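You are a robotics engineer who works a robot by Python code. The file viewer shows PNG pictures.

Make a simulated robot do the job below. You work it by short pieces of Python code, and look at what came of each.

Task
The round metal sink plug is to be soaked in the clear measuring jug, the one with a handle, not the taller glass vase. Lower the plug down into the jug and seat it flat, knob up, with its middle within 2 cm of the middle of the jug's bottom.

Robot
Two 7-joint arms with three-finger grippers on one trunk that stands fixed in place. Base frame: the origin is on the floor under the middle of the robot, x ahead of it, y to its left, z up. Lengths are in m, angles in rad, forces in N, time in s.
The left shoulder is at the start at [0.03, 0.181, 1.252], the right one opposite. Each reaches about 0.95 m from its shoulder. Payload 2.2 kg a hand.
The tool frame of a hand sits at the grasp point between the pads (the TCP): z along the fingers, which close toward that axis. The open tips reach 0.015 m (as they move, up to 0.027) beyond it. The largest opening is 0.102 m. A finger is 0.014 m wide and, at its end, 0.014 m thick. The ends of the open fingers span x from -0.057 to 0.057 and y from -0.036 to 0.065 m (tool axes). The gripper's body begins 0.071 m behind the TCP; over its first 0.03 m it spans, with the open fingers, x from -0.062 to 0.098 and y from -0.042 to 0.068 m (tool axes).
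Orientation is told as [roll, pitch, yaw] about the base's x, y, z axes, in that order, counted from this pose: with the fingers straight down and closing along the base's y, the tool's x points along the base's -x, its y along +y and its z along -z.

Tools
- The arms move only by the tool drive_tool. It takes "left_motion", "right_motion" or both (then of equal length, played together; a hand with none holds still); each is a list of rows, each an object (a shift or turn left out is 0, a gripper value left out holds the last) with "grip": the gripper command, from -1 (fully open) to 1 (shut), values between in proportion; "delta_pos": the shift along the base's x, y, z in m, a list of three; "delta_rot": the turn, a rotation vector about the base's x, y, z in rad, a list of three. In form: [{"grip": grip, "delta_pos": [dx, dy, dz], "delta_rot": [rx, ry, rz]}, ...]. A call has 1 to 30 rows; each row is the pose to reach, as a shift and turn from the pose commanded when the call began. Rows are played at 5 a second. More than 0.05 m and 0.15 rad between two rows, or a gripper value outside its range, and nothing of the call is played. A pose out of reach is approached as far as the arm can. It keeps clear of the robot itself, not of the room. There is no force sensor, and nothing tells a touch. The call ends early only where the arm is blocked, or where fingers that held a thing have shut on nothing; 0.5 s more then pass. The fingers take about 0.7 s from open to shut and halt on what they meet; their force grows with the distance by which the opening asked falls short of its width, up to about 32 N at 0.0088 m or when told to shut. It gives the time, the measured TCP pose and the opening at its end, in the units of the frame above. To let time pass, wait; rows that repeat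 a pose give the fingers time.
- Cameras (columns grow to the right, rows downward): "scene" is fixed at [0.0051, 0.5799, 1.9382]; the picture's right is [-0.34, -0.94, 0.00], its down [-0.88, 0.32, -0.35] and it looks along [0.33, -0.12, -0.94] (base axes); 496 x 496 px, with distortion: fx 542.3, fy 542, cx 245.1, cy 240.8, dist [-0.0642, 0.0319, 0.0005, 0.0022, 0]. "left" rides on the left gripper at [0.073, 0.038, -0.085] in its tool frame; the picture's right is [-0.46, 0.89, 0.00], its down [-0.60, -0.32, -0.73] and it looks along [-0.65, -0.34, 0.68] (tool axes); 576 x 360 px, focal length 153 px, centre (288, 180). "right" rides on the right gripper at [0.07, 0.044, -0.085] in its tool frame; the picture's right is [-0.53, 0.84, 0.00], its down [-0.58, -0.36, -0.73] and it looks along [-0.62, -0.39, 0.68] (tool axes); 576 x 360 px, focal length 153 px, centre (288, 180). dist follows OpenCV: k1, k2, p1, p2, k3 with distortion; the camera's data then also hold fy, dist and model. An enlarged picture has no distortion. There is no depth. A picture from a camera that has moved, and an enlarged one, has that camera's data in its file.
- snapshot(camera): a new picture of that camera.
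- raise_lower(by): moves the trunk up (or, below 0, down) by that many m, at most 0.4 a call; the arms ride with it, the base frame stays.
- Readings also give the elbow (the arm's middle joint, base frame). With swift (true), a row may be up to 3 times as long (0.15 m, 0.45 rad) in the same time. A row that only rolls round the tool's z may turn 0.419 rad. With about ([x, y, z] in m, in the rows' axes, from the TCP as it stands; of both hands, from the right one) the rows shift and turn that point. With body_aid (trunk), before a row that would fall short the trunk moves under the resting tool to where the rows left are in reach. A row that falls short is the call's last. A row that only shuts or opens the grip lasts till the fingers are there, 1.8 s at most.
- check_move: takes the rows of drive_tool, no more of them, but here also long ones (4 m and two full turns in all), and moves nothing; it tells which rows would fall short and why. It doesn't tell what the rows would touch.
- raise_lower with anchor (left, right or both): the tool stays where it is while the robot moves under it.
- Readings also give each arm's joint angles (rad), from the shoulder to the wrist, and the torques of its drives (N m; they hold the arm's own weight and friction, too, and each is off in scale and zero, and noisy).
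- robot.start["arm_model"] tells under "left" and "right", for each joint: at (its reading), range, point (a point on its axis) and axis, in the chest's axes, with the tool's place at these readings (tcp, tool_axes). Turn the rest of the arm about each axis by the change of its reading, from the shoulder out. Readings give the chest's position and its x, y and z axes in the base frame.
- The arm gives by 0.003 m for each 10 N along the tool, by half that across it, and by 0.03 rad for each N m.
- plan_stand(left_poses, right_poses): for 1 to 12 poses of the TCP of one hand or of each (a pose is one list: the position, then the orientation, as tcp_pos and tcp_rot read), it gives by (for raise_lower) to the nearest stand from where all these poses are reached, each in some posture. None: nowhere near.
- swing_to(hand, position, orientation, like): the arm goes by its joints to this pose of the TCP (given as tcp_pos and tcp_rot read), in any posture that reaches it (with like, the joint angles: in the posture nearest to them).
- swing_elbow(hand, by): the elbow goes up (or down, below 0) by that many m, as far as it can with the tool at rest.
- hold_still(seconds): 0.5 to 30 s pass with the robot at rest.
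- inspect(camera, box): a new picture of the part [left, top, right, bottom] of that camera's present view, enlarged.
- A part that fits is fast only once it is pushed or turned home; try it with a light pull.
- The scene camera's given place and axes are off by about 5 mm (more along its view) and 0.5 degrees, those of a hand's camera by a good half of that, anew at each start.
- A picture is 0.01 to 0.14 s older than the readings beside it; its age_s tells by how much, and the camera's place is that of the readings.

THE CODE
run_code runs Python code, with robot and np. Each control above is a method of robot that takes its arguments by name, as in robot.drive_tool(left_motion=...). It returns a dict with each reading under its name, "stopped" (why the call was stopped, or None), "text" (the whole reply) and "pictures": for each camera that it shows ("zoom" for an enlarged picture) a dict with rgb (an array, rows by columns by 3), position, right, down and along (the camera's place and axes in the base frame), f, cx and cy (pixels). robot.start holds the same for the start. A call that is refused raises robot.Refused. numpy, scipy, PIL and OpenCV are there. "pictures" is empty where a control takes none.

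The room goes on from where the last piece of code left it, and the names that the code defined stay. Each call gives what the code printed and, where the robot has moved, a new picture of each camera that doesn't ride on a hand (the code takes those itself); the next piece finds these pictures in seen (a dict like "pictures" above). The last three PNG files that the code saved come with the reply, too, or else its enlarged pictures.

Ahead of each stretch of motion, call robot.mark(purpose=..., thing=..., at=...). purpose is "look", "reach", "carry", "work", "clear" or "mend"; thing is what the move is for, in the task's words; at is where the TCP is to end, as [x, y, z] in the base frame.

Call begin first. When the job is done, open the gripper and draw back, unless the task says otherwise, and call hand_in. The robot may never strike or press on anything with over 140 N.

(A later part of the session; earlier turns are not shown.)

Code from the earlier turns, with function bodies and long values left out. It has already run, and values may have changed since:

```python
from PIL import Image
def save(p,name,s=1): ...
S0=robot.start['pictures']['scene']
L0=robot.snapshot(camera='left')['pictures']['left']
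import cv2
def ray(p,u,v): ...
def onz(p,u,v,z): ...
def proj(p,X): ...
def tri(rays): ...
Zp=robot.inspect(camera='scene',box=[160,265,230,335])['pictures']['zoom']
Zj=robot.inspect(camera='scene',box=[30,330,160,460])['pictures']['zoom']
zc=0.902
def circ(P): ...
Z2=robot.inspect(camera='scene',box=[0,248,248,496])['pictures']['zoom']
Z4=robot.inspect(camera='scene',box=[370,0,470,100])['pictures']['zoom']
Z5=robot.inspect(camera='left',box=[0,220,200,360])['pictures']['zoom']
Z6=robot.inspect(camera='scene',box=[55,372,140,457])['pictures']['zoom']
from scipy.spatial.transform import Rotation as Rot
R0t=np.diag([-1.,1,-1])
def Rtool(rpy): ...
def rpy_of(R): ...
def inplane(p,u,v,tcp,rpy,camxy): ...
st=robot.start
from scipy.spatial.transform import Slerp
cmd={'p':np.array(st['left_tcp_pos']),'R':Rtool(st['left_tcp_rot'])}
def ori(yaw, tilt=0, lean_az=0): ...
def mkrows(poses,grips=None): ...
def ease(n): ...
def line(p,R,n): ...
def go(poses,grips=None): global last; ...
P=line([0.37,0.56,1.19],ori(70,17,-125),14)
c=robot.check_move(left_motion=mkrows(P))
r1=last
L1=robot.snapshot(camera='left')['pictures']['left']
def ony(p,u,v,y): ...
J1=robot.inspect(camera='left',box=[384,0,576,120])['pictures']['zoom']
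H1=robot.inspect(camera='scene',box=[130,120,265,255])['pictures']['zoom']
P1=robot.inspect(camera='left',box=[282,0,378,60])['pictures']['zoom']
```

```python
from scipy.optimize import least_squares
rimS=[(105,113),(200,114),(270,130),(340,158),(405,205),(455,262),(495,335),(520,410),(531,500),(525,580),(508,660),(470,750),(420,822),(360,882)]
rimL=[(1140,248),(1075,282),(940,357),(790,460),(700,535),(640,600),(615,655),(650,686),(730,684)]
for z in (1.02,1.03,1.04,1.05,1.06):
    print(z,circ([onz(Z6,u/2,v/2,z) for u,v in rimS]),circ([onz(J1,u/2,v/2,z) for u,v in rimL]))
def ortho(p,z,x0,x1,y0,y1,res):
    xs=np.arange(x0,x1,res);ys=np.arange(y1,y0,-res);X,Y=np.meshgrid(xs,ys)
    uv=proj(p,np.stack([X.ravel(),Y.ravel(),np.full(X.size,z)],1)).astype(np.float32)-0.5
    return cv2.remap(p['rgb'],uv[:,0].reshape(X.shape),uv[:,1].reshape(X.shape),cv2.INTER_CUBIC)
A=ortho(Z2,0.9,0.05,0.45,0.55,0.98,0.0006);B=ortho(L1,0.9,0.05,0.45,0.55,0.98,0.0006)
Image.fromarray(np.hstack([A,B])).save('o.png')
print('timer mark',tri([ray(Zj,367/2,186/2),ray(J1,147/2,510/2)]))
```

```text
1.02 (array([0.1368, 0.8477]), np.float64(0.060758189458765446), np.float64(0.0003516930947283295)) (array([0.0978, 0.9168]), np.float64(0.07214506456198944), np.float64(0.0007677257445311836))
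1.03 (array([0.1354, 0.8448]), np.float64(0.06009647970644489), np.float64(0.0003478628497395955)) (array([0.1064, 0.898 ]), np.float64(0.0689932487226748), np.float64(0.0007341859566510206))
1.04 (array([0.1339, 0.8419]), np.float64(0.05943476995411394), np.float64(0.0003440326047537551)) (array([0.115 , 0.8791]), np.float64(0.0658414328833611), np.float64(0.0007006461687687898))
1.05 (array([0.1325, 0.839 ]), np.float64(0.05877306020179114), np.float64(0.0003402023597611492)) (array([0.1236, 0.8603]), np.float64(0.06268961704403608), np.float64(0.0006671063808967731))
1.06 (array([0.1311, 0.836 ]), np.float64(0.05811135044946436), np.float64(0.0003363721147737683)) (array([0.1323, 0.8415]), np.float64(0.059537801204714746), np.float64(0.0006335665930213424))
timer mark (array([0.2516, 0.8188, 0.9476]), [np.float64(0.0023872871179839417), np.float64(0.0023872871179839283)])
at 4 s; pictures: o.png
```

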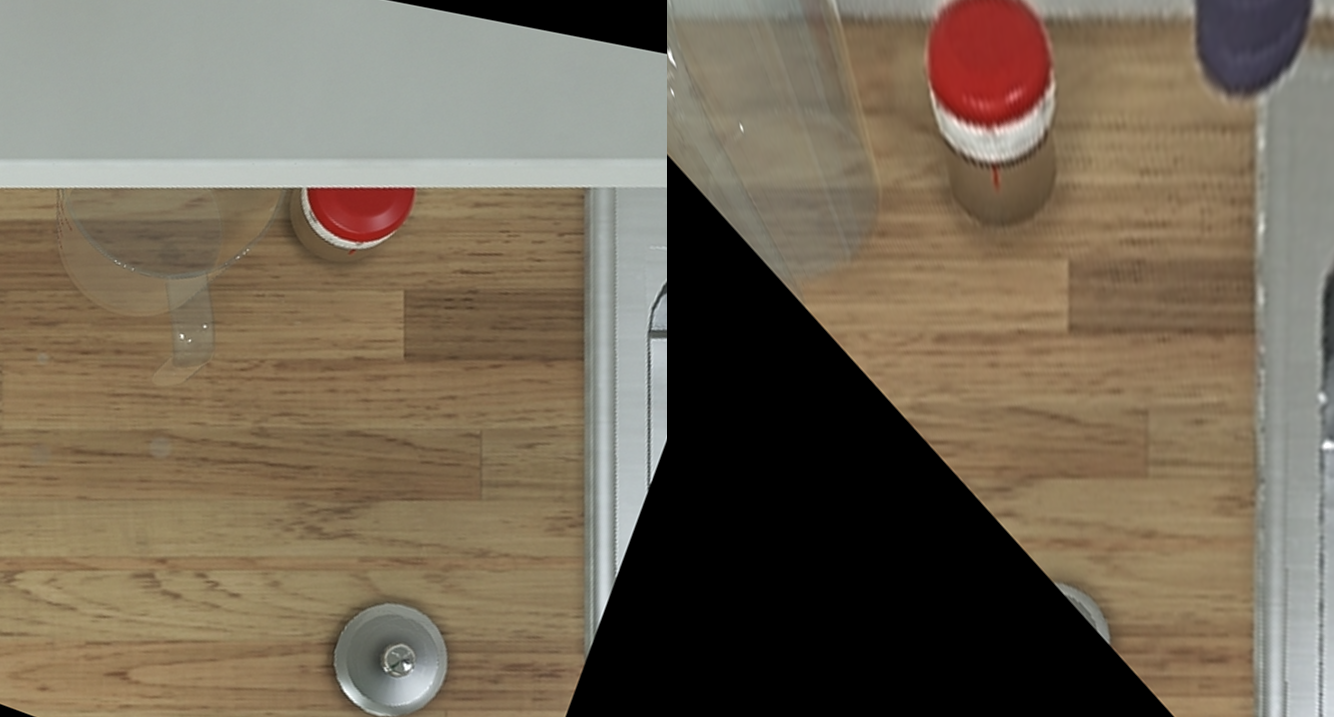

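```python
from PIL import ImageDraw
def T(r,side='left'): return np.array(r[side+'_tcp_pos']),Rtool(r[side+'_tcp_rot'])
def ring(r,z,n=60,c=(0,0)):
    t=np.linspace(0,2*np.pi,n);return np.stack([c[0]+r*np.cos(t),c[1]+r*np.sin(t),np.full(n,z)],1)
def pol(az,r,t,z):
    a=np.radians(az);return np.array([r*np.cos(a)-t*np.sin(a),r*np.sin(a)+t*np.cos(a),z])
def boxl(az,r0,r1,w,z0,z1):
    c=[(r0,-w/2),(r1,-w/2),(r1,w/2),(r0,w/2),(r0,-w/2)]
    return [np.array([pol(az,r,t,z) for r,t in c]) for z in (z0,z1)]+[np.array([pol(az,r,t,z0),pol(az,r,t,z1)]) for r,t in c[:4]]
def overlay(p,lines,name,pose=None,off=(0,0),gain=1.0,s=2):
    a=(255*(p['rgb']/255.)**(1/gain)).astype(np.uint8)
    im=Image.fromarray(a);im=im.resize((im.width*s,im.height*s),Image.LANCZOS);d=ImageDraw.Draw(im)
    for l in lines:
        X=l if pose is None else pose[0]+l@pose[1].T
        d.line([tuple(x) for x in proj(p,X)*s+off],fill=(255,0,0),width=1)
    im.save(name)
def caml(az):
    o=np.array([.0823,-.085]);al=np.array([-.733,.68]);dn=np.array([-.68,-.733])
    out=[]
    q=[o+dn*.011,o-dn*.011,o-dn*.011-al*.02,o+dn*.011-al*.02,o+dn*.011]
    for t in (-.011,.011): out.append(np.array([pol(az,a,t,b) for a,b in q]))
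    for a,b in q: out.append(np.array([pol(az,a,-.011,b),pol(az,a,.011,b)]))
    out.append(np.array([pol(az,.042,0,-.105),pol(az,.085,0,-.095)]))
    return out
def hand(az): return [ring(.042,-.075),ring(.042,-.115)]+boxl(150,.042,.062,.03,-.08,-.115)+caml(az)+[ring(.007,.012,20,pol(a,.058,0,0)[:2]) for a in (90,210,330)]
overlay(H1,hand(27.5),'a.png',T(r1),gain=1.6)
overlay(Z4,hand(32.2),'b.png',T(st,'right'),gain=1.6)
overlay(Z5,hand(32.2),'c.png',T(st,'right'),gain=1.6)
```

```text
at 4 s; pictures: a.png, b.png, c.png
```

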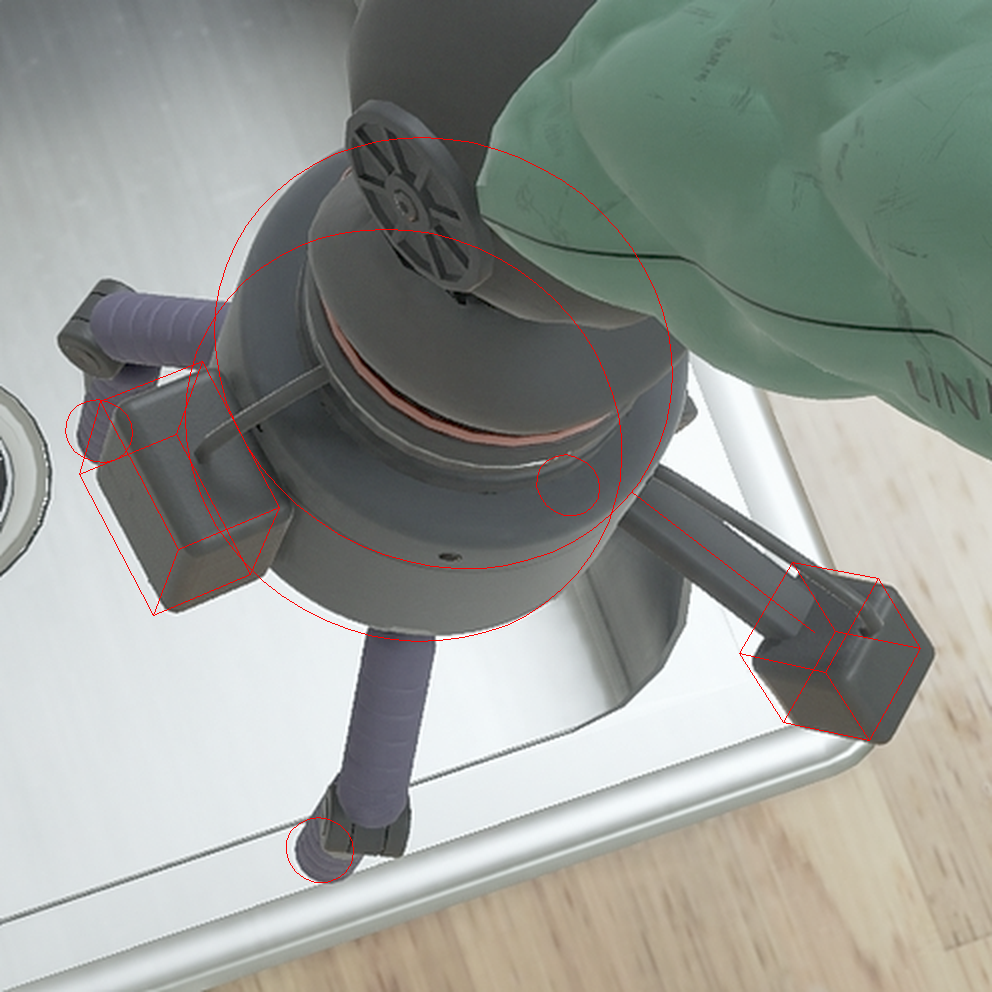

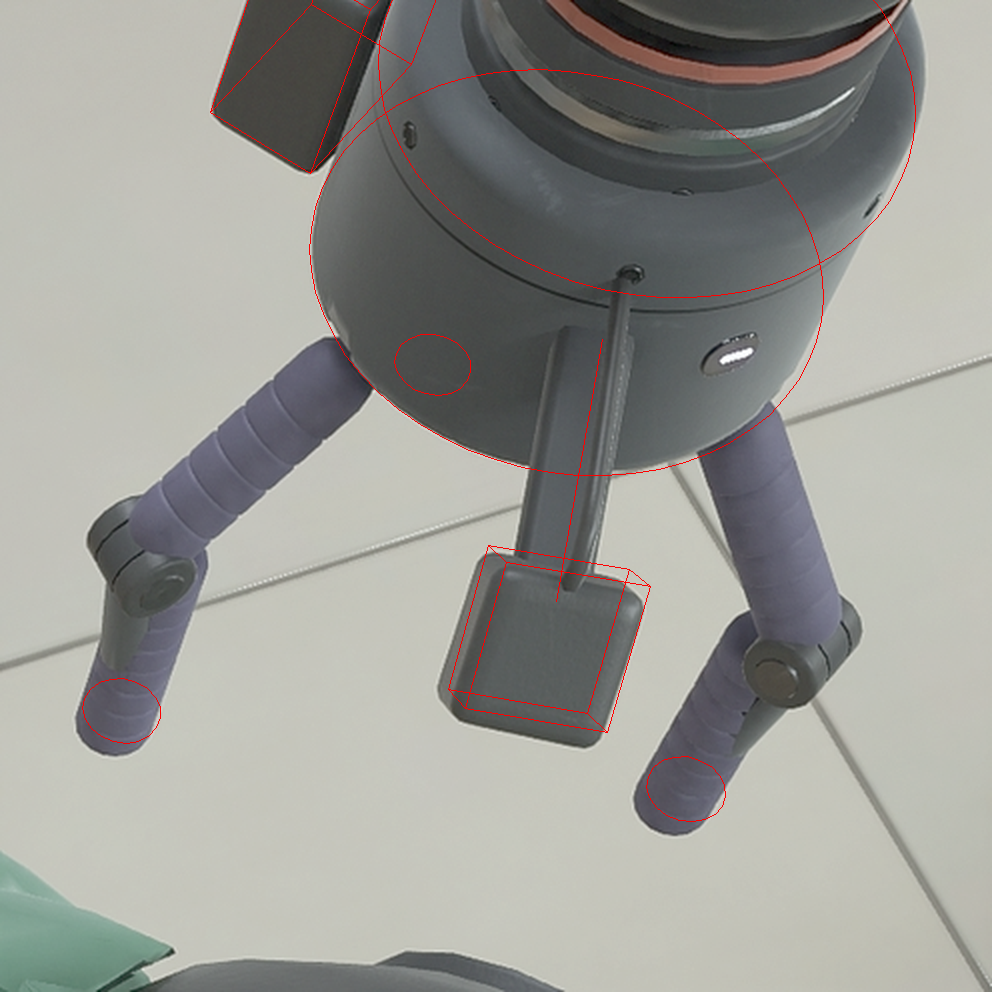

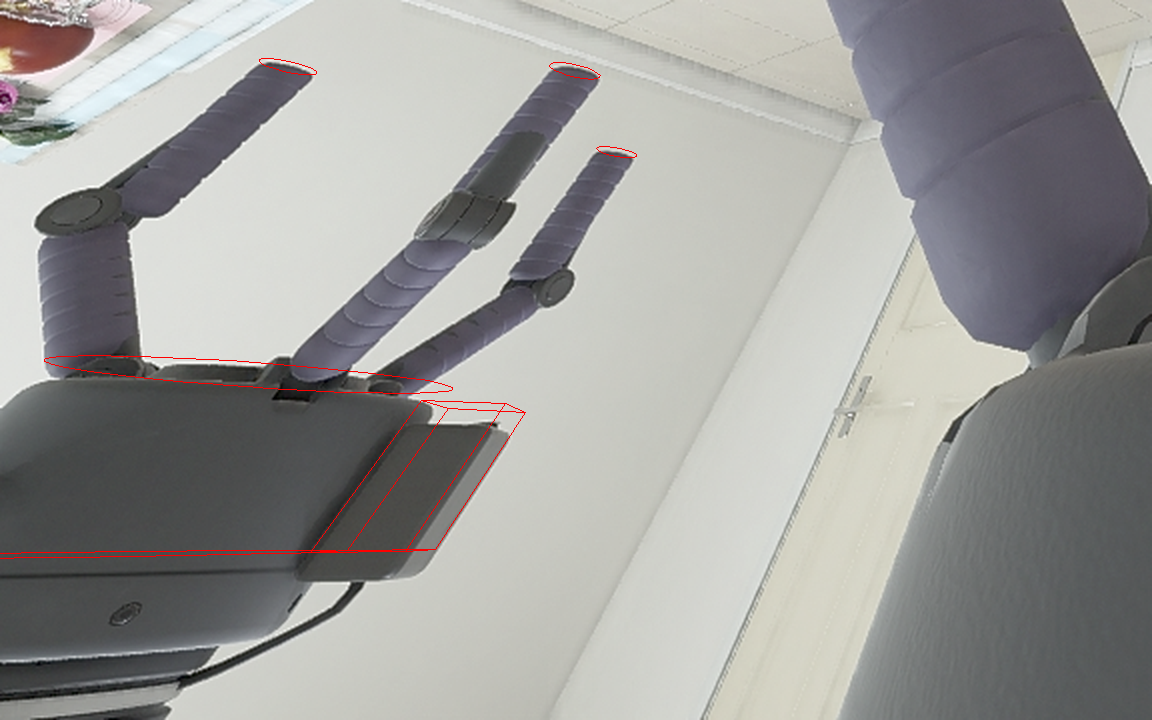

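```python
def ori_t(yaw,tilt,tool_az): return ori(yaw,tilt,180-tool_az+yaw)
Rg=ori_t(92,6,280)
knob=np.array([0.277,0.584,0.945])
p2=knob-Rg[:,2]*0.075
print(p2)
robot.mark(purpose='reach',thing='round metal sink plug',at=p2.tolist())
P=line(p2,Rg,10)
go(P,-1+1.1*ease(10));r2=last
L2=robot.snapshot(camera='left')['pictures']['left'];save(L2,'l2.png',2)
```

```text
[0.2848 0.5829 1.0196]
time_s: 7.0
left_tcp_pos: [0.2826, 0.5825, 1.0226]
left_tcp_rot: [0.101, -0.018, 1.606]
left_opening: 0.0429
left_joint angles: [0.934, 0.213, 0.325, 1.717, -0.469, 0.703, 1.025]
left_joint torques: [-3.25, -19.98, -13.98, -5.09, 0.04, 0.05, 0.06]
left_elbow: [0.1323, 0.4225, 1.5099]
right_tcp_pos: [0.4869, 0.0936, 1.1814]
right_tcp_rot: [-0.003, 0.002, 0.002]
right_opening: 0.0996
right_joint angles: [-0.6, 0.501, 0.403, 1.363, -0.323, 1.1, 0.78]
right_joint torques: [-4.75, -17.57, -15.15, -8.23, 0.16, -0.13, 0.07]
right_elbow: [0.2419, -0.1276, 1.5397]
left joints allow a turn about the tool's z of: [4.014, -1.92]
trunk travel left (down, up): [-0.336, 0.204]
chest position: [0.0022, 0.0028, 1.2498]
chest axes: [[1.0, 0.0, -0.0024], [0.0, 1.0, -0.0021], [0.0024, 0.0021, 1.0]]
at 7 s; pictures: scene, l2.png
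```

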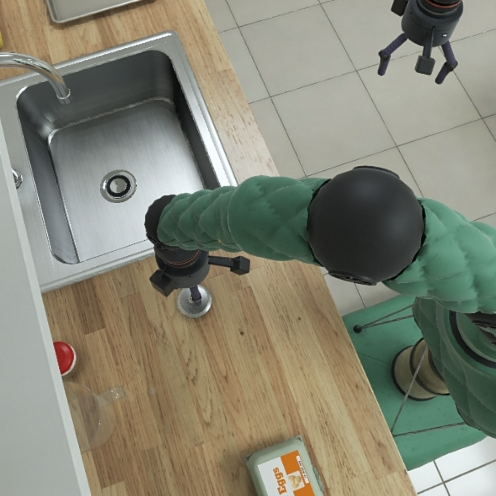

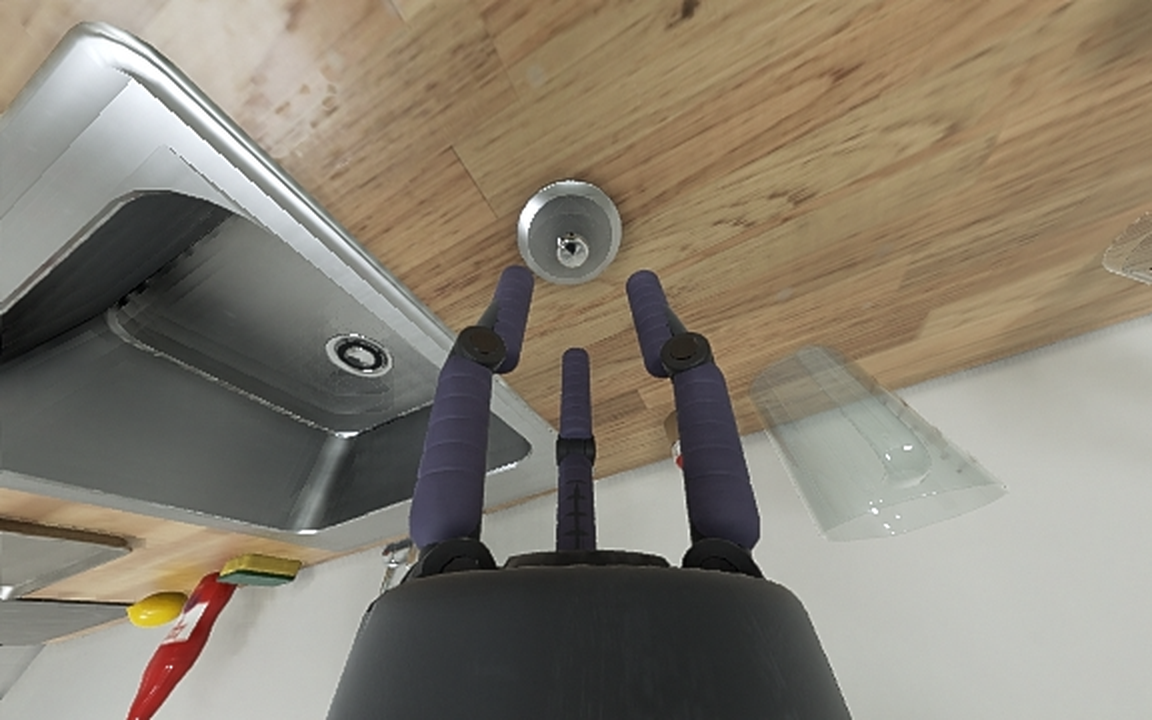

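```python
q=robot.inspect(camera='left',box=[238,85,334,145]);P2=q['pictures']['zoom'];save(P2,'p2.png',2);print(q['text'])
J2=robot.inspect(camera='left',box=[355,168,531,278])['pictures']['zoom']
a=J2['rgb'].astype(float);a=np.clip((a-75)*2.0,0,255);Image.fromarray(a.astype(np.uint8)).resize((1152,720),Image.LANCZOS).save('j2.png')
H2=robot.inspect(camera='scene',box=[140,210,260,330])['pictures']['zoom']
overlay(H2,hand(27.5),'h2.png',T(r2),gain=1.5)
print(L2['position'],P2['position'],J2['position'],L2['along'],P2['along'])
```

```text
6.00 times; it has an f, cx and cy of its own
[0.2562 0.5062 1.1089] [0.2562 0.5062 1.1089] [0.2562 0.5062 1.1089] [ 0.2452  0.6694 -0.7012] [ 0.2452  0.6694 -0.7012]
at 7 s; pictures: p2.png, j2.png, h2.png
```

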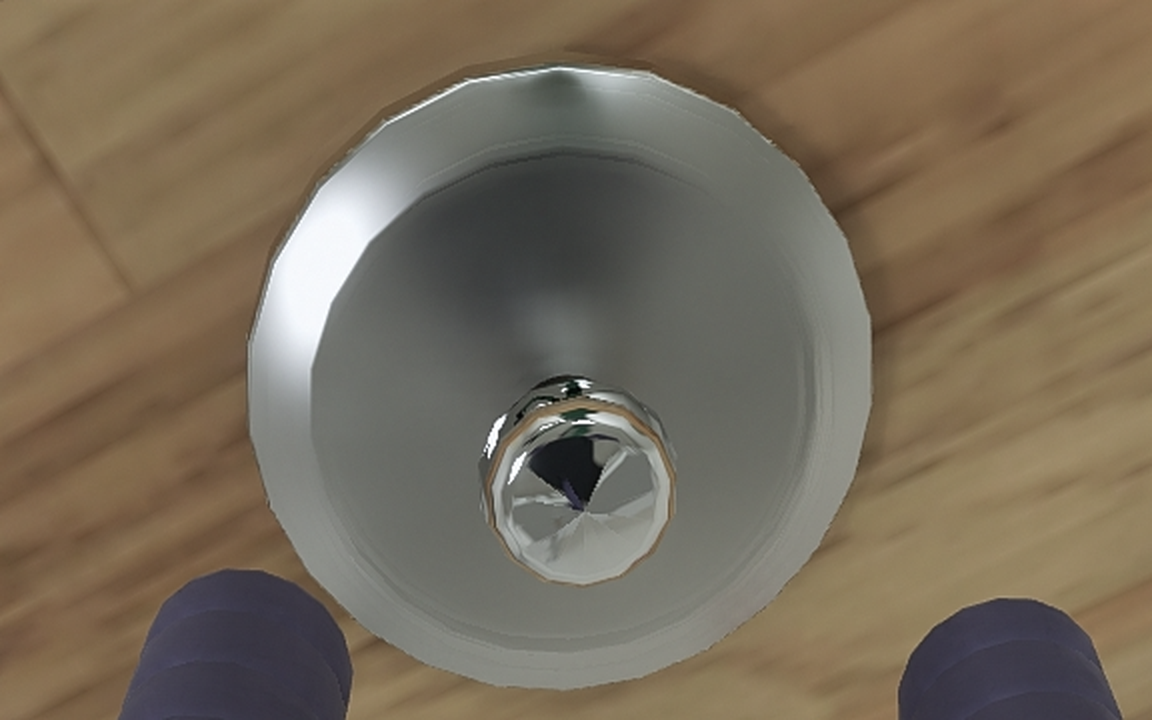

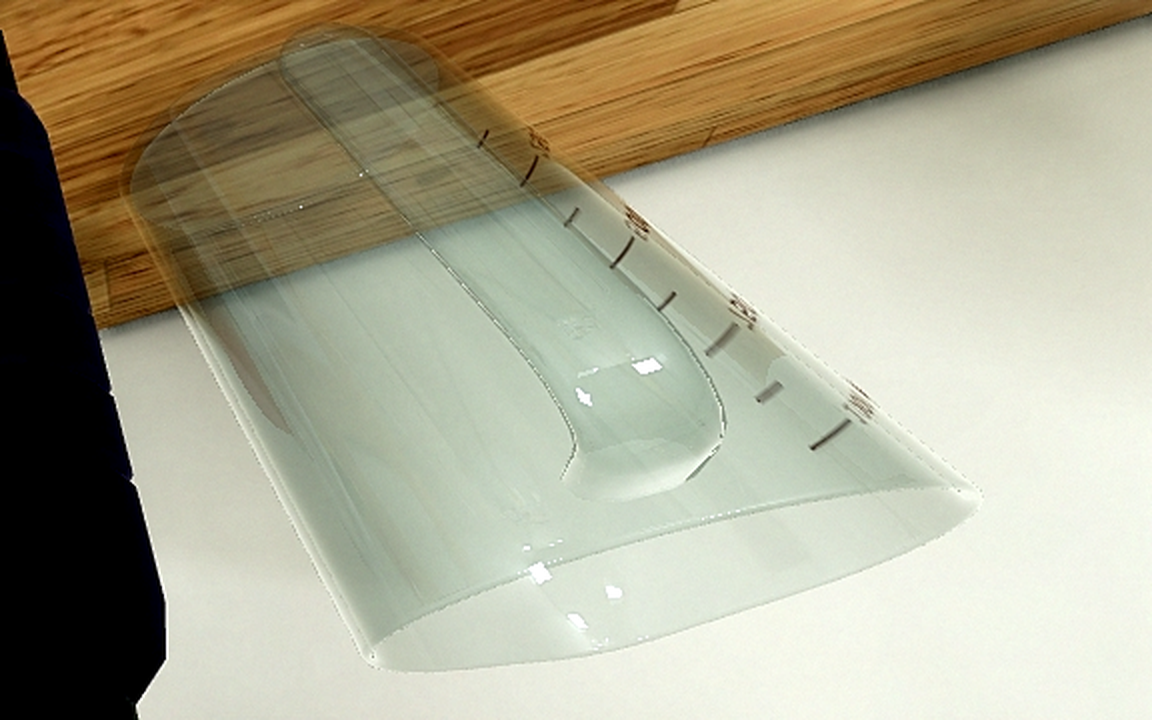

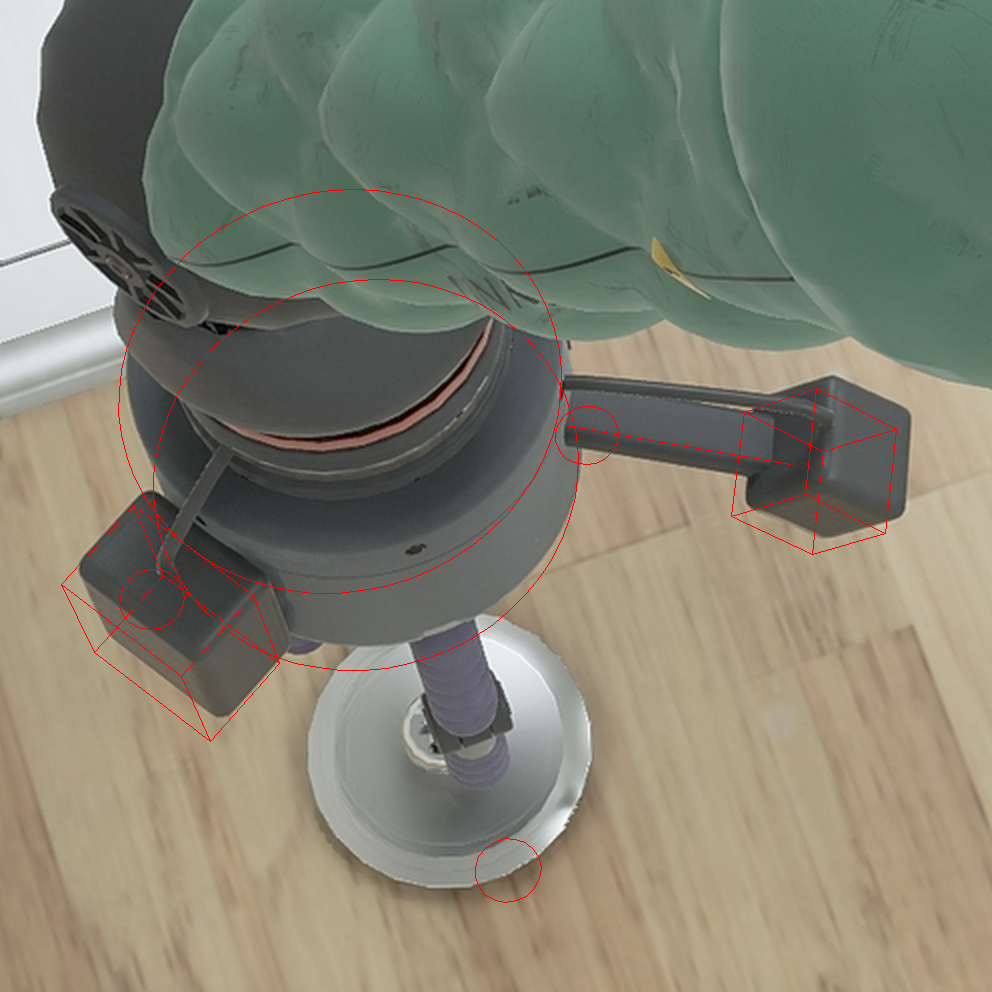

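```python
W2=robot.inspect(camera='left',box=[288,0,576,180])['pictures']['zoom']
W2b=robot.inspect(camera='left',box=[40,0,328,180])['pictures']['zoom']
def hp(a):
    g=cv2.cvtColor(a,cv2.COLOR_RGB2GRAY).astype(np.float32);return cv2.GaussianBlur(g,(0,0),1.0)-cv2.GaussianBlur(g,(0,0),8)
def wood(a):
    a=a.astype(float);return (a[...,0]>a[...,2]*1.15)&(a[...,0]>50)&(a[...,1]>0.55*a[...,0])
def matches(pa,pb,z=0.92,res=0.001,w=22,s=12):
    x0,x1,y0,y1=-0.05,0.5,0.32,0.97
    A=ortho(pa,z,x0,x1,y0,y1,res);B=ortho(pb,z,x0,x1,y0,y1,res);ga,gb=hp(A),hp(B);ma,mb=wood(A),wood(B);out=[]
    for i in range(w+s,A.shape[0]-w-s,20):
        for j in range(w+s,A.shape[1]-w-s,20):
            k=w+4
            if ma[i-k:i+k,j-k:j+k].mean()<.995 or mb[i-k:i+k,j-k:j+k].mean()<.995: continue
            m=cv2.matchTemplate(gb[i-w-s:i+w+s+1,j-w-s:j+w+s+1],ga[i-w:i+w+1,j-w:j+w+1],cv2.TM_CCOEFF_NORMED)
            a,b=np.unravel_index(m.argmax(),m.shape)
            if m.max()<.7 or min(a,b)==0 or max(a,b)==2*s: continue
            da=.5*(m[a-1,b]-m[a+1,b])/(m[a-1,b]-2*m[a,b]+m[a+1,b]);db=.5*(m[a,b-1]-m[a,b+1])/(m[a,b-1]-2*m[a,b]+m[a,b+1])
            Xa=np.array([x0+j*res,y1-i*res,z]);Xb=Xa+[(b+db-s)*res,-(a+da-s)*res,0]
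            out.append((proj(pa,Xa)[0],proj(pb,Xb)[0]))
    return out
views={'Z2':(Z2,'s',None),'S0':(S0,'s',None),'L0':(L0,'h',0),'L1':(L1,'h',1),'W2':(W2,'h',2),'W2b':(W2b,'h',2)}
M={}
for a,b in [('Z2','W2'),('Z2','W2b'),('Z2','L1'),('S0','L0'),('S0','W2b'),('S0','W2'),('L1','W2'),('L1','W2b')]:
    M[a,b]=matches(views[a][0],views[b][0]);print(a,b,len(M[a,b]))
def corr(p,e):
    C=np.stack([p['right'],p['down'],p['along']],1);q=dict(p);C2=C@Rot.from_rotvec(e[3:]).as_matrix()
    q['position']=p['position']+C@e[:3];q['right'],q['down'],q['along']=C2.T;return q
sig=np.r_[[.004,.004,.008],[.007]*3,[.002]*3,[.004]*3,([.0006]*3+[.0015]*3)*3]
def cams(x):
    e=x[:30]*sig;return lambda p,k=None: corr(p,e[:6]) if k is None else corr(p,e[6:12]+e[12+6*k:18+6*k])
rimJ2=[(376,645),(445,606),(527,577),(640,539),(720,517),(810,498),(900,486),(958,491),(960,524),(900,555),(400,668),(460,669)]
def resid(x):
    c=cams(x);z=x[30];R=[x[:30]]
    V={k:c(v[0],v[2]) for k,v in views.items()}
    for (a,b),m in M.items():
        for ua,ub in m: R.append((onz(V[a],*ua,z)-onz(V[b],*ub,z))[:2]/[.001,.0005])
    for p,pts,s_ in ((c(Z6),rimS,.0005),(c(J1,1),rimL,.001),(c(J2,2),rimJ2,.002)):
        R.append([(np.linalg.norm(onz(p,u/2,v/2,x[33])[:2]-x[31:33])-x[34])/s_ for u,v in pts])
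    R.append(np.array(tri([ray(V['S0'],118.3,186),ray(V['L0'],351,100.5),ray(V['L1'],247.5,108.5),ray(c(L2,2),180,177)])[1])/.002)
    return np.concatenate(R)
x0=np.r_[np.zeros(30),.92,.131,.836,1.06,.058]
sol=least_squares(resid,x0,loss='soft_l1',x_scale=np.r_[np.ones(30),[.002]*5],max_nfev=25)
X=sol.x;print(X[:30]*sig,X[30:],np.sqrt(np.mean(sol.fun**2)),np.sqrt(np.diag(np.linalg.inv(sol.jac.T@sol.jac)))[30:])
C=cams(X)
print('knob top',tri([ray(C(Zp),473/2,463/2),ray(C(P2,2),584/2,511/2)]))
```

```text
Z2 W2 92
Z2 W2b 4
Z2 L1 64
S0 L0 9
S0 W2b 9
S0 W2 90
L1 W2 0
L1 W2b 0
[-0.0008  0.001  -0.0096 -0.0005  0.0001  0.0006 -0.0018 -0.0018 -0.0014
  0.0039  0.004  -0.0001 -0.     -0.     -0.0001 -0.0001 -0.0004  0.0001
  0.     -0.0003  0.0002  0.0013 -0.0004 -0.0011 -0.0001  0.0002 -0.0002
 -0.0005  0.0017  0.0008] [0.91   0.129  0.8423 1.0552 0.059 ] 0.38724635490438036 [0.0027 0.0019 0.0028 0.0023 0.0005]
knob top (array([0.2785, 0.5864, 0.9371]), [np.float64(6.708788391747284e-05), np.float64(6.708788391746592e-05)])
at 7 s; pictures: 026_zoom.png, 027_zoom.png
```

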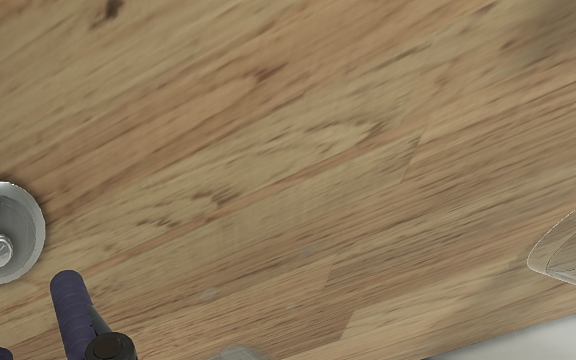

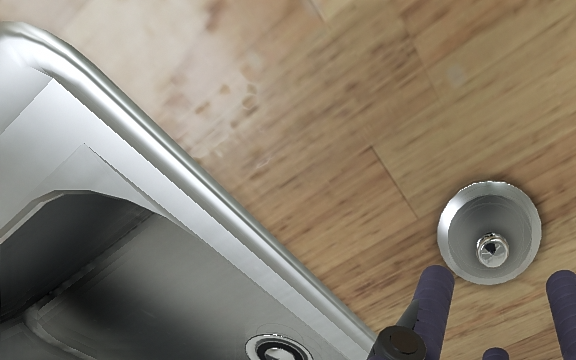

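```python
zc=X[30];jc=X[31:33];zr=X[33]
botS_out=[(640,358),(685,450),(703,540),(697,630),(660,720),(600,800),(520,862)]
botS_in=[(170,385),(240,318),(320,278),(400,263),(650,405),(680,500),(683,600),(650,705),(590,785)]
print('out',circ([onz(C(Z6),u/2,v/2,zc) for u,v in botS_out]))
for h in (.002,.004,.008): print('in',h,circ([onz(C(Z6),u/2,v/2,zc+h) for u,v in botS_in]))
J2c=dict(C(J2,2));J2c['rgb']=np.clip((J2['rgb'].astype(float)-60)*1.8,0,255)
overlay(J2c,[ring(.059,zr,c=jc),ring(.0495,zc,c=jc)],'a.png')
kc=np.array([0.2785,0.5864])
overlay(C(P2,2),[ring(.0335,zc+.003,c=kc),ring(.027,zc+.008,c=kc),ring(.01,zc+.025,c=kc),ring(.01,zc+.019,c=kc)],'b.png')
H2b=robot.inspect(camera='scene',box=[185,225,267,307])['pictures']['zoom']
overlay(H2b,[],'c.png',gain=2)
J2d=robot.inspect(camera='left',box=[365,165,461,225])['pictures']['zoom']
```

```text
out (array([0.1294, 0.8411]), np.float64(0.048870252604607006), np.float64(0.00047443334889695626))
in 0.002 (array([0.1303, 0.8425]), np.float64(0.04802386970033036), np.float64(0.0004085943433146319))
in 0.004 (array([0.13 , 0.842]), np.float64(0.047931060245515286), np.float64(0.00040780470643757283))
in 0.008 (array([0.1295, 0.841 ]), np.float64(0.047745441335865904), np.float64(0.0004062254326996709))
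at 7 s; pictures: a.png, b.png, c.png
```

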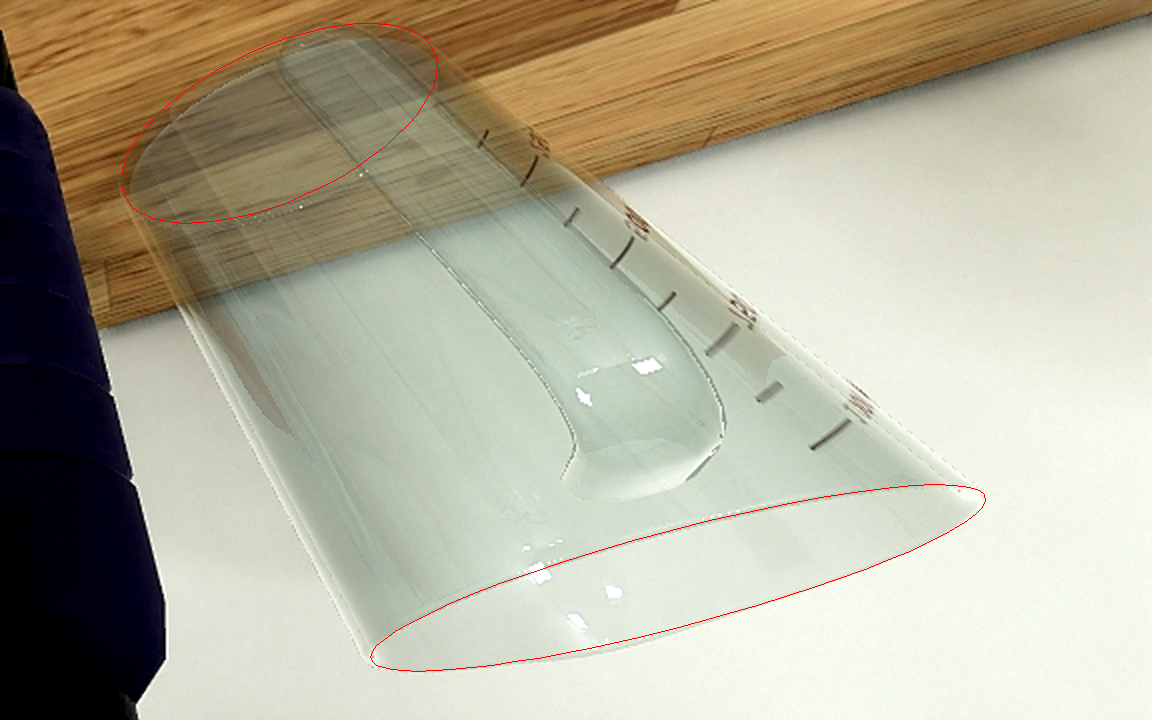

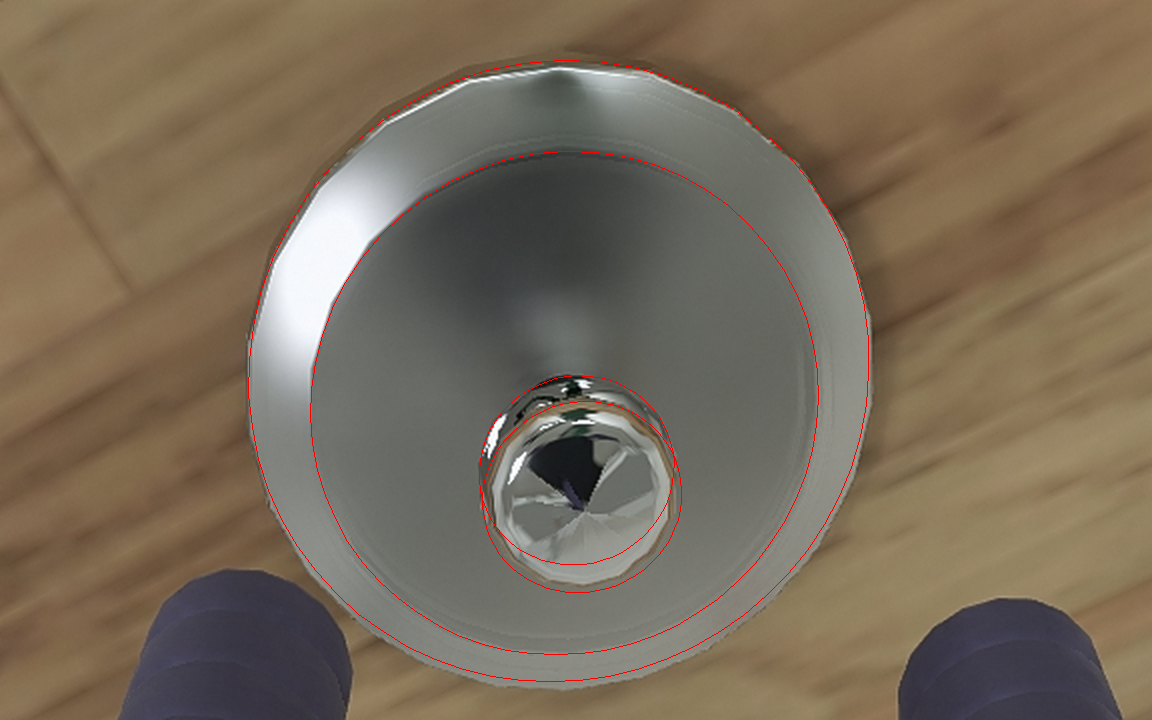

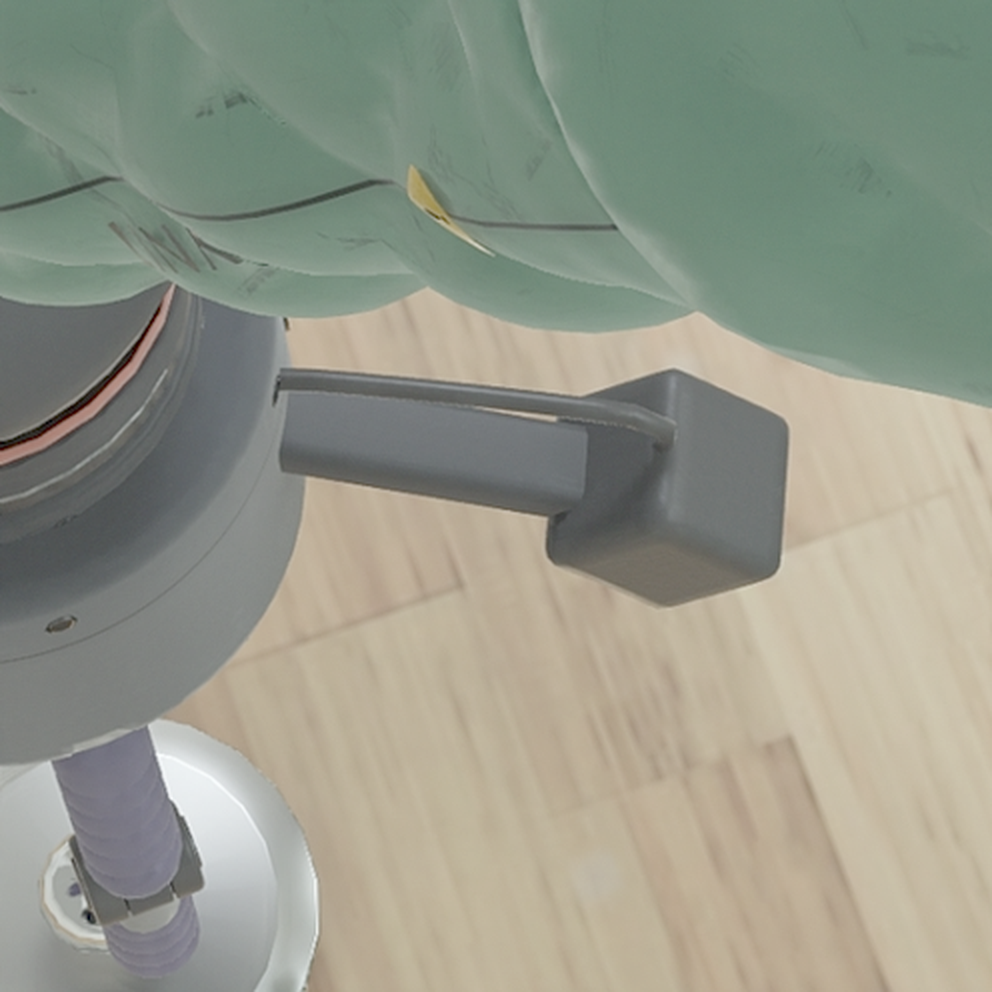

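```python
from scipy.optimize import minimize
def seg(a,b,n=25): return np.linspace(a,b,n)
def parts(op):
    d={}
    d['body']=np.vstack([ring(.042,z,73) for z in np.arange(-.079,-.125,-.003)])
    d['box']=np.vstack([seg(l[i],l[i+1],20) for l in boxl(150,.042,.062,.03,-.083,-.12) for i in range(len(l)-1)])
    d['bracket']=np.vstack([seg(pol(27.5,.042,t,-.107),pol(27.5,.075,t,-.0925)) for t in (-.006,.006)])
    d['cam']=np.vstack([seg(l[i],l[i+1],10) for l in caml(27.5)[:-1] for i in range(len(l)-1)])
    d['knuckle']=np.array([pol(a,op/2+.026,t,-.02) for a in (90,210,330) for t in (-.008,.008)])
    return d
def jugdist(Q):  # relative to the jug's foot; distance to the wall's surface
    r=np.hypot(Q[:,0],Q[:,1]);a=np.array([.0485,0]);b=np.array([.059,.145]);q=np.c_[r,Q[:,2]]
    t=np.clip((q-a)@(b-a)/((b-a)@(b-a)),0,1);return np.linalg.norm(q-a-t[:,None]*(b-a),axis=1)-.0015
PT=parts(.03)
def clear(v,kz=.020,floor=.0045):
    R=Rot.from_rotvec([-v[1],v[0],0]).as_matrix()@R0t
    k=np.array([v[2],v[3],floor+.022]);tcp=k-R[:,2]*kz
    o={n:jugdist(tcp+p@R.T).min() for n,p in PT.items()}
    o['plug']=.047-.034-np.hypot(v[2],v[3]);return o
for kz in (.018,.020,.022):
    best=min((minimize(lambda w:-min(clear(w*[.1,.1,.01,.01],kz).values())*1e3,np.random.randn(4)*.5,method='Nelder-Mead') for _ in range(8)),key=lambda s:s.fun)
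    v=best.x*[.1,.1,.01,.01]
    print(kz,'tilt',np.degrees(np.hypot(*v[:2])),'tool az',180-np.degrees(np.arctan2(v[1],v[0])),'off',v[2:],{k:round(x*1e3,1) for k,x in clear(v,kz).items()})
F2=robot.inspect(camera='left',box=[140,115,436,300])['pictures']['zoom']
def fing(op,reach): return [ring(.007,z,20,pol(a,op/2+.007,0,0)[:2]) for a in (90,210,330) for z in (reach-.002,)]+[ring(.042,-.081)]
overlay(C(F2,2),fing(.0429,.0267),'a.png',T(r2),gain=1.5)
overlay(F2,fing(.0429,.0267),'b.png',T(r2),gain=1.5)
overlay(C(H2),[ring(.042,-.081),ring(.042,-.12)]+boxl(150,.042,.062,.03,-.084,-.12)+caml(27.5)+fing(.0429,.0267),'c.png',T(r2),gain=1.5)
```

```text
0.018 tilt 5.514980435304134 tool az 287.59727900444034 off [-0.0083  0.0076] {'body': np.float64(2.6), 'box': np.float64(1.9), 'bracket': np.float64(1.7), 'cam': np.float64(23.7), 'knuckle': np.float64(1.7), 'plug': np.float64(1.7)}
0.02 tilt 1.7284970059271183 tool az 218.67398292178763 off [-0.0024  0.0043] {'body': np.float64(11.7), 'box': np.float64(-1.0), 'bracket': np.float64(1.3), 'cam': np.float64(15.3), 'knuckle': np.float64(6.3), 'plug': np.float64(8.0)}
0.022 tilt 3.859306831705707 tool az 308.0832932187736 off [-0.0048  0.0005] {'body': np.float64(3.8), 'box': np.float64(3.3), 'bracket': np.float64(3.3), 'cam': np.float64(20.5), 'knuckle': np.float64(3.3), 'plug': np.float64(8.1)}
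at 7 s; pictures: a.png, b.png, c.png
```

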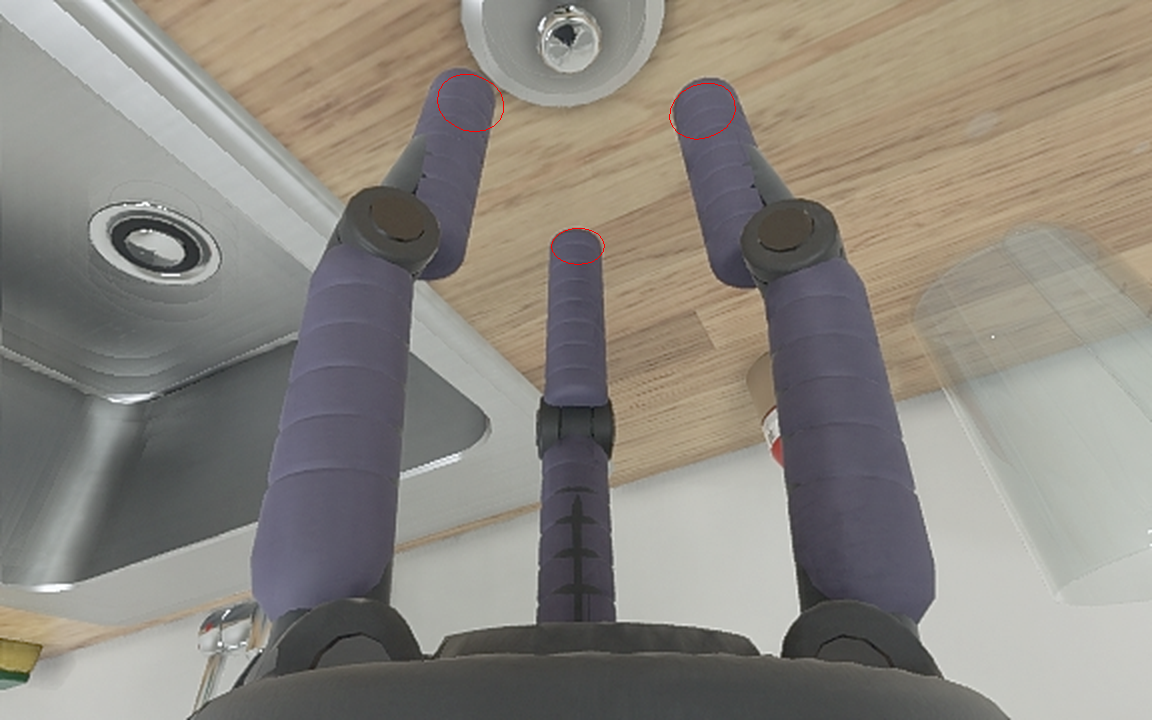

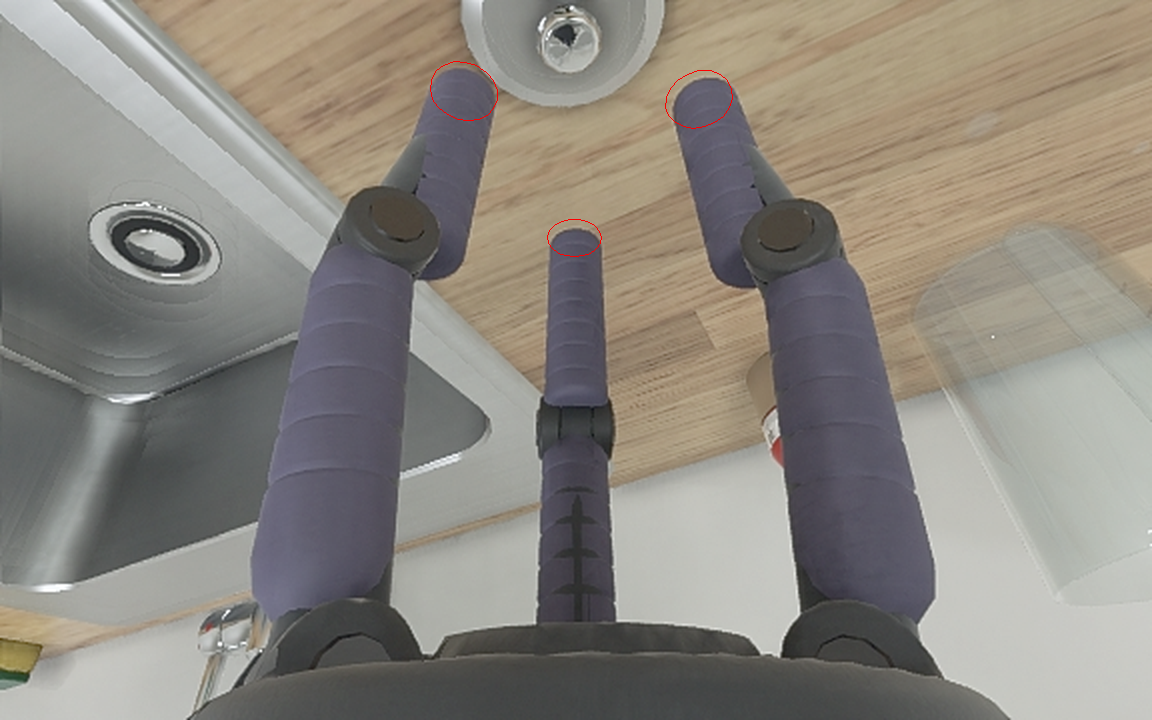

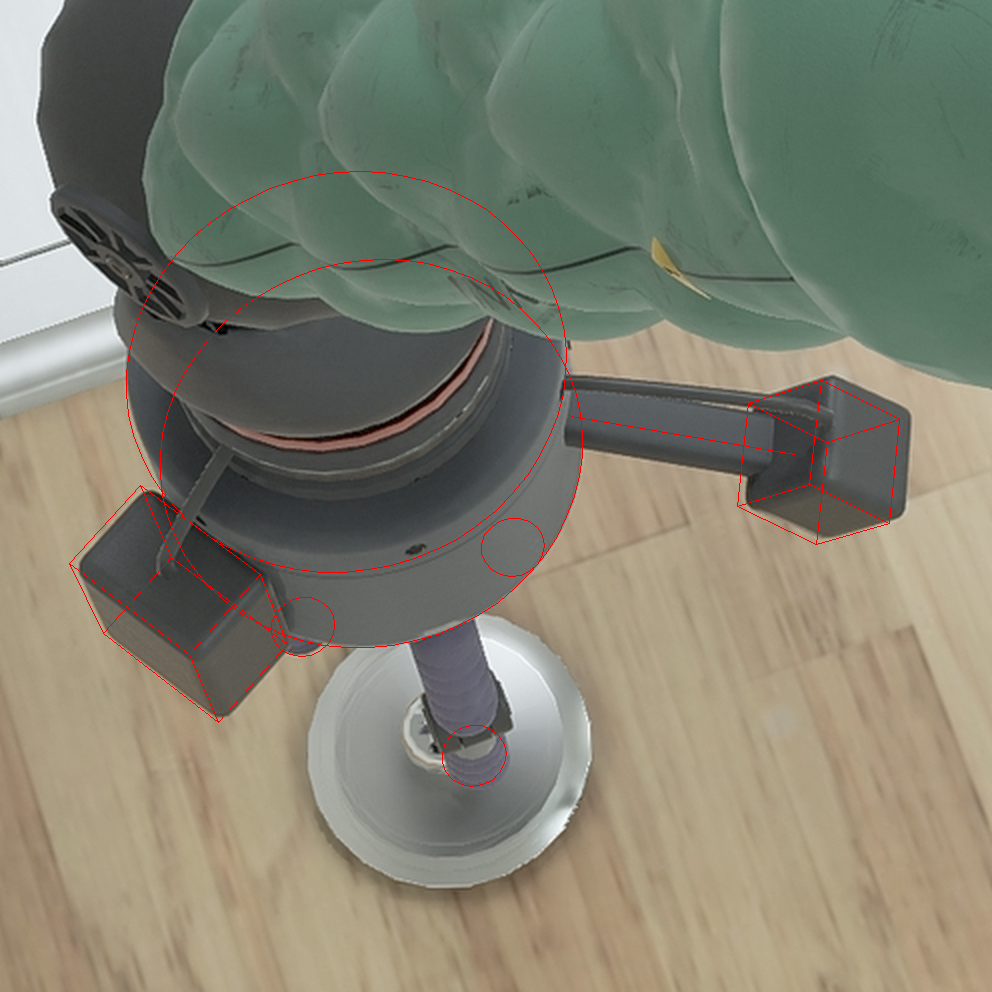

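```python
Rg=ori_t(92,4.5,298)
knob=np.array([0.2785,0.5864,zc+.022])
pg=knob-Rg[:,2]*0.021
print(pg,rpy_of(Rg))
robot.mark(purpose='reach',thing='round metal sink plug',at=pg.tolist())
go(line(pg-np.array([-.0017,-.0007,.0022]),Rg,6),0.1+0.2*ease(6));r3=last
P3=robot.inspect(camera='left',box=[192,85,384,205])['pictures']['zoom']
def CH(p): return corr(p,(X[:30]*sig)[6:12])
save(P3,'p3.png',2)
print('knob top',tri([ray(C(Zp),473/2,463/2),ray(C(P2,2),584/2,511/2)]),proj(CH(P3),[.2785,.5864,.9371])*2)
overlay(CH(P3),[ring(.034,zc+.004,c=kc),ring(.0265,zc+.007,c=kc),ring(.0095,zc+.025,c=kc)]+[T(r3)[0]+l@T(r3)[1].T for l in fing(r3['left_opening']+.002,.027)[:3]],'a.png')
```

```text
[0.28   0.5857 0.9529] [ 0.0694 -0.0368  1.6044]
time_s: 8.8
left_tcp_pos: [0.2853, 0.5896, 0.9602]
left_tcp_rot: [0.062, -0.055, 1.61]
left_opening: 0.0356
left_joint angles: [0.972, 0.3, 0.394, 1.674, -0.564, 0.536, 1.107]
left_joint torques: [-2.42, -10.74, -4.09, 0.4, 1.03, 0.95, 0.01]
left_elbow: [0.1458, 0.4428, 1.4723]
right_tcp_pos: [0.487, 0.0941, 1.1811]
right_tcp_rot: [-0.003, 0.002, 0.002]
right_opening: 0.0996
right_joint angles: [-0.6, 0.503, 0.403, 1.361, -0.323, 1.1, 0.78]
right_joint torques: [-5.08, -18.19, -15.09, -7.48, 0.16, -0.07, 0.12]
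right_elbow: [0.2436, -0.1316, 1.5383]
left joints allow a turn about the tool's z of: [4.014, -1.92]
trunk travel left (down, up): [-0.336, 0.204]
chest position: [0.0033, 0.0027, 1.2514]
chest axes: [[1.0, 0.0001, -0.0021], [-0.0001, 1.0, -0.002], [0.0021, 0.002, 1.0]]
knob top (array([0.2785, 0.5864, 0.9371]), [np.float64(6.708788391747284e-05), np.float64(6.708788391746592e-05)]) [[598.636  395.8603]]
at 9 s; pictures: scene, p3.png, a.png
```

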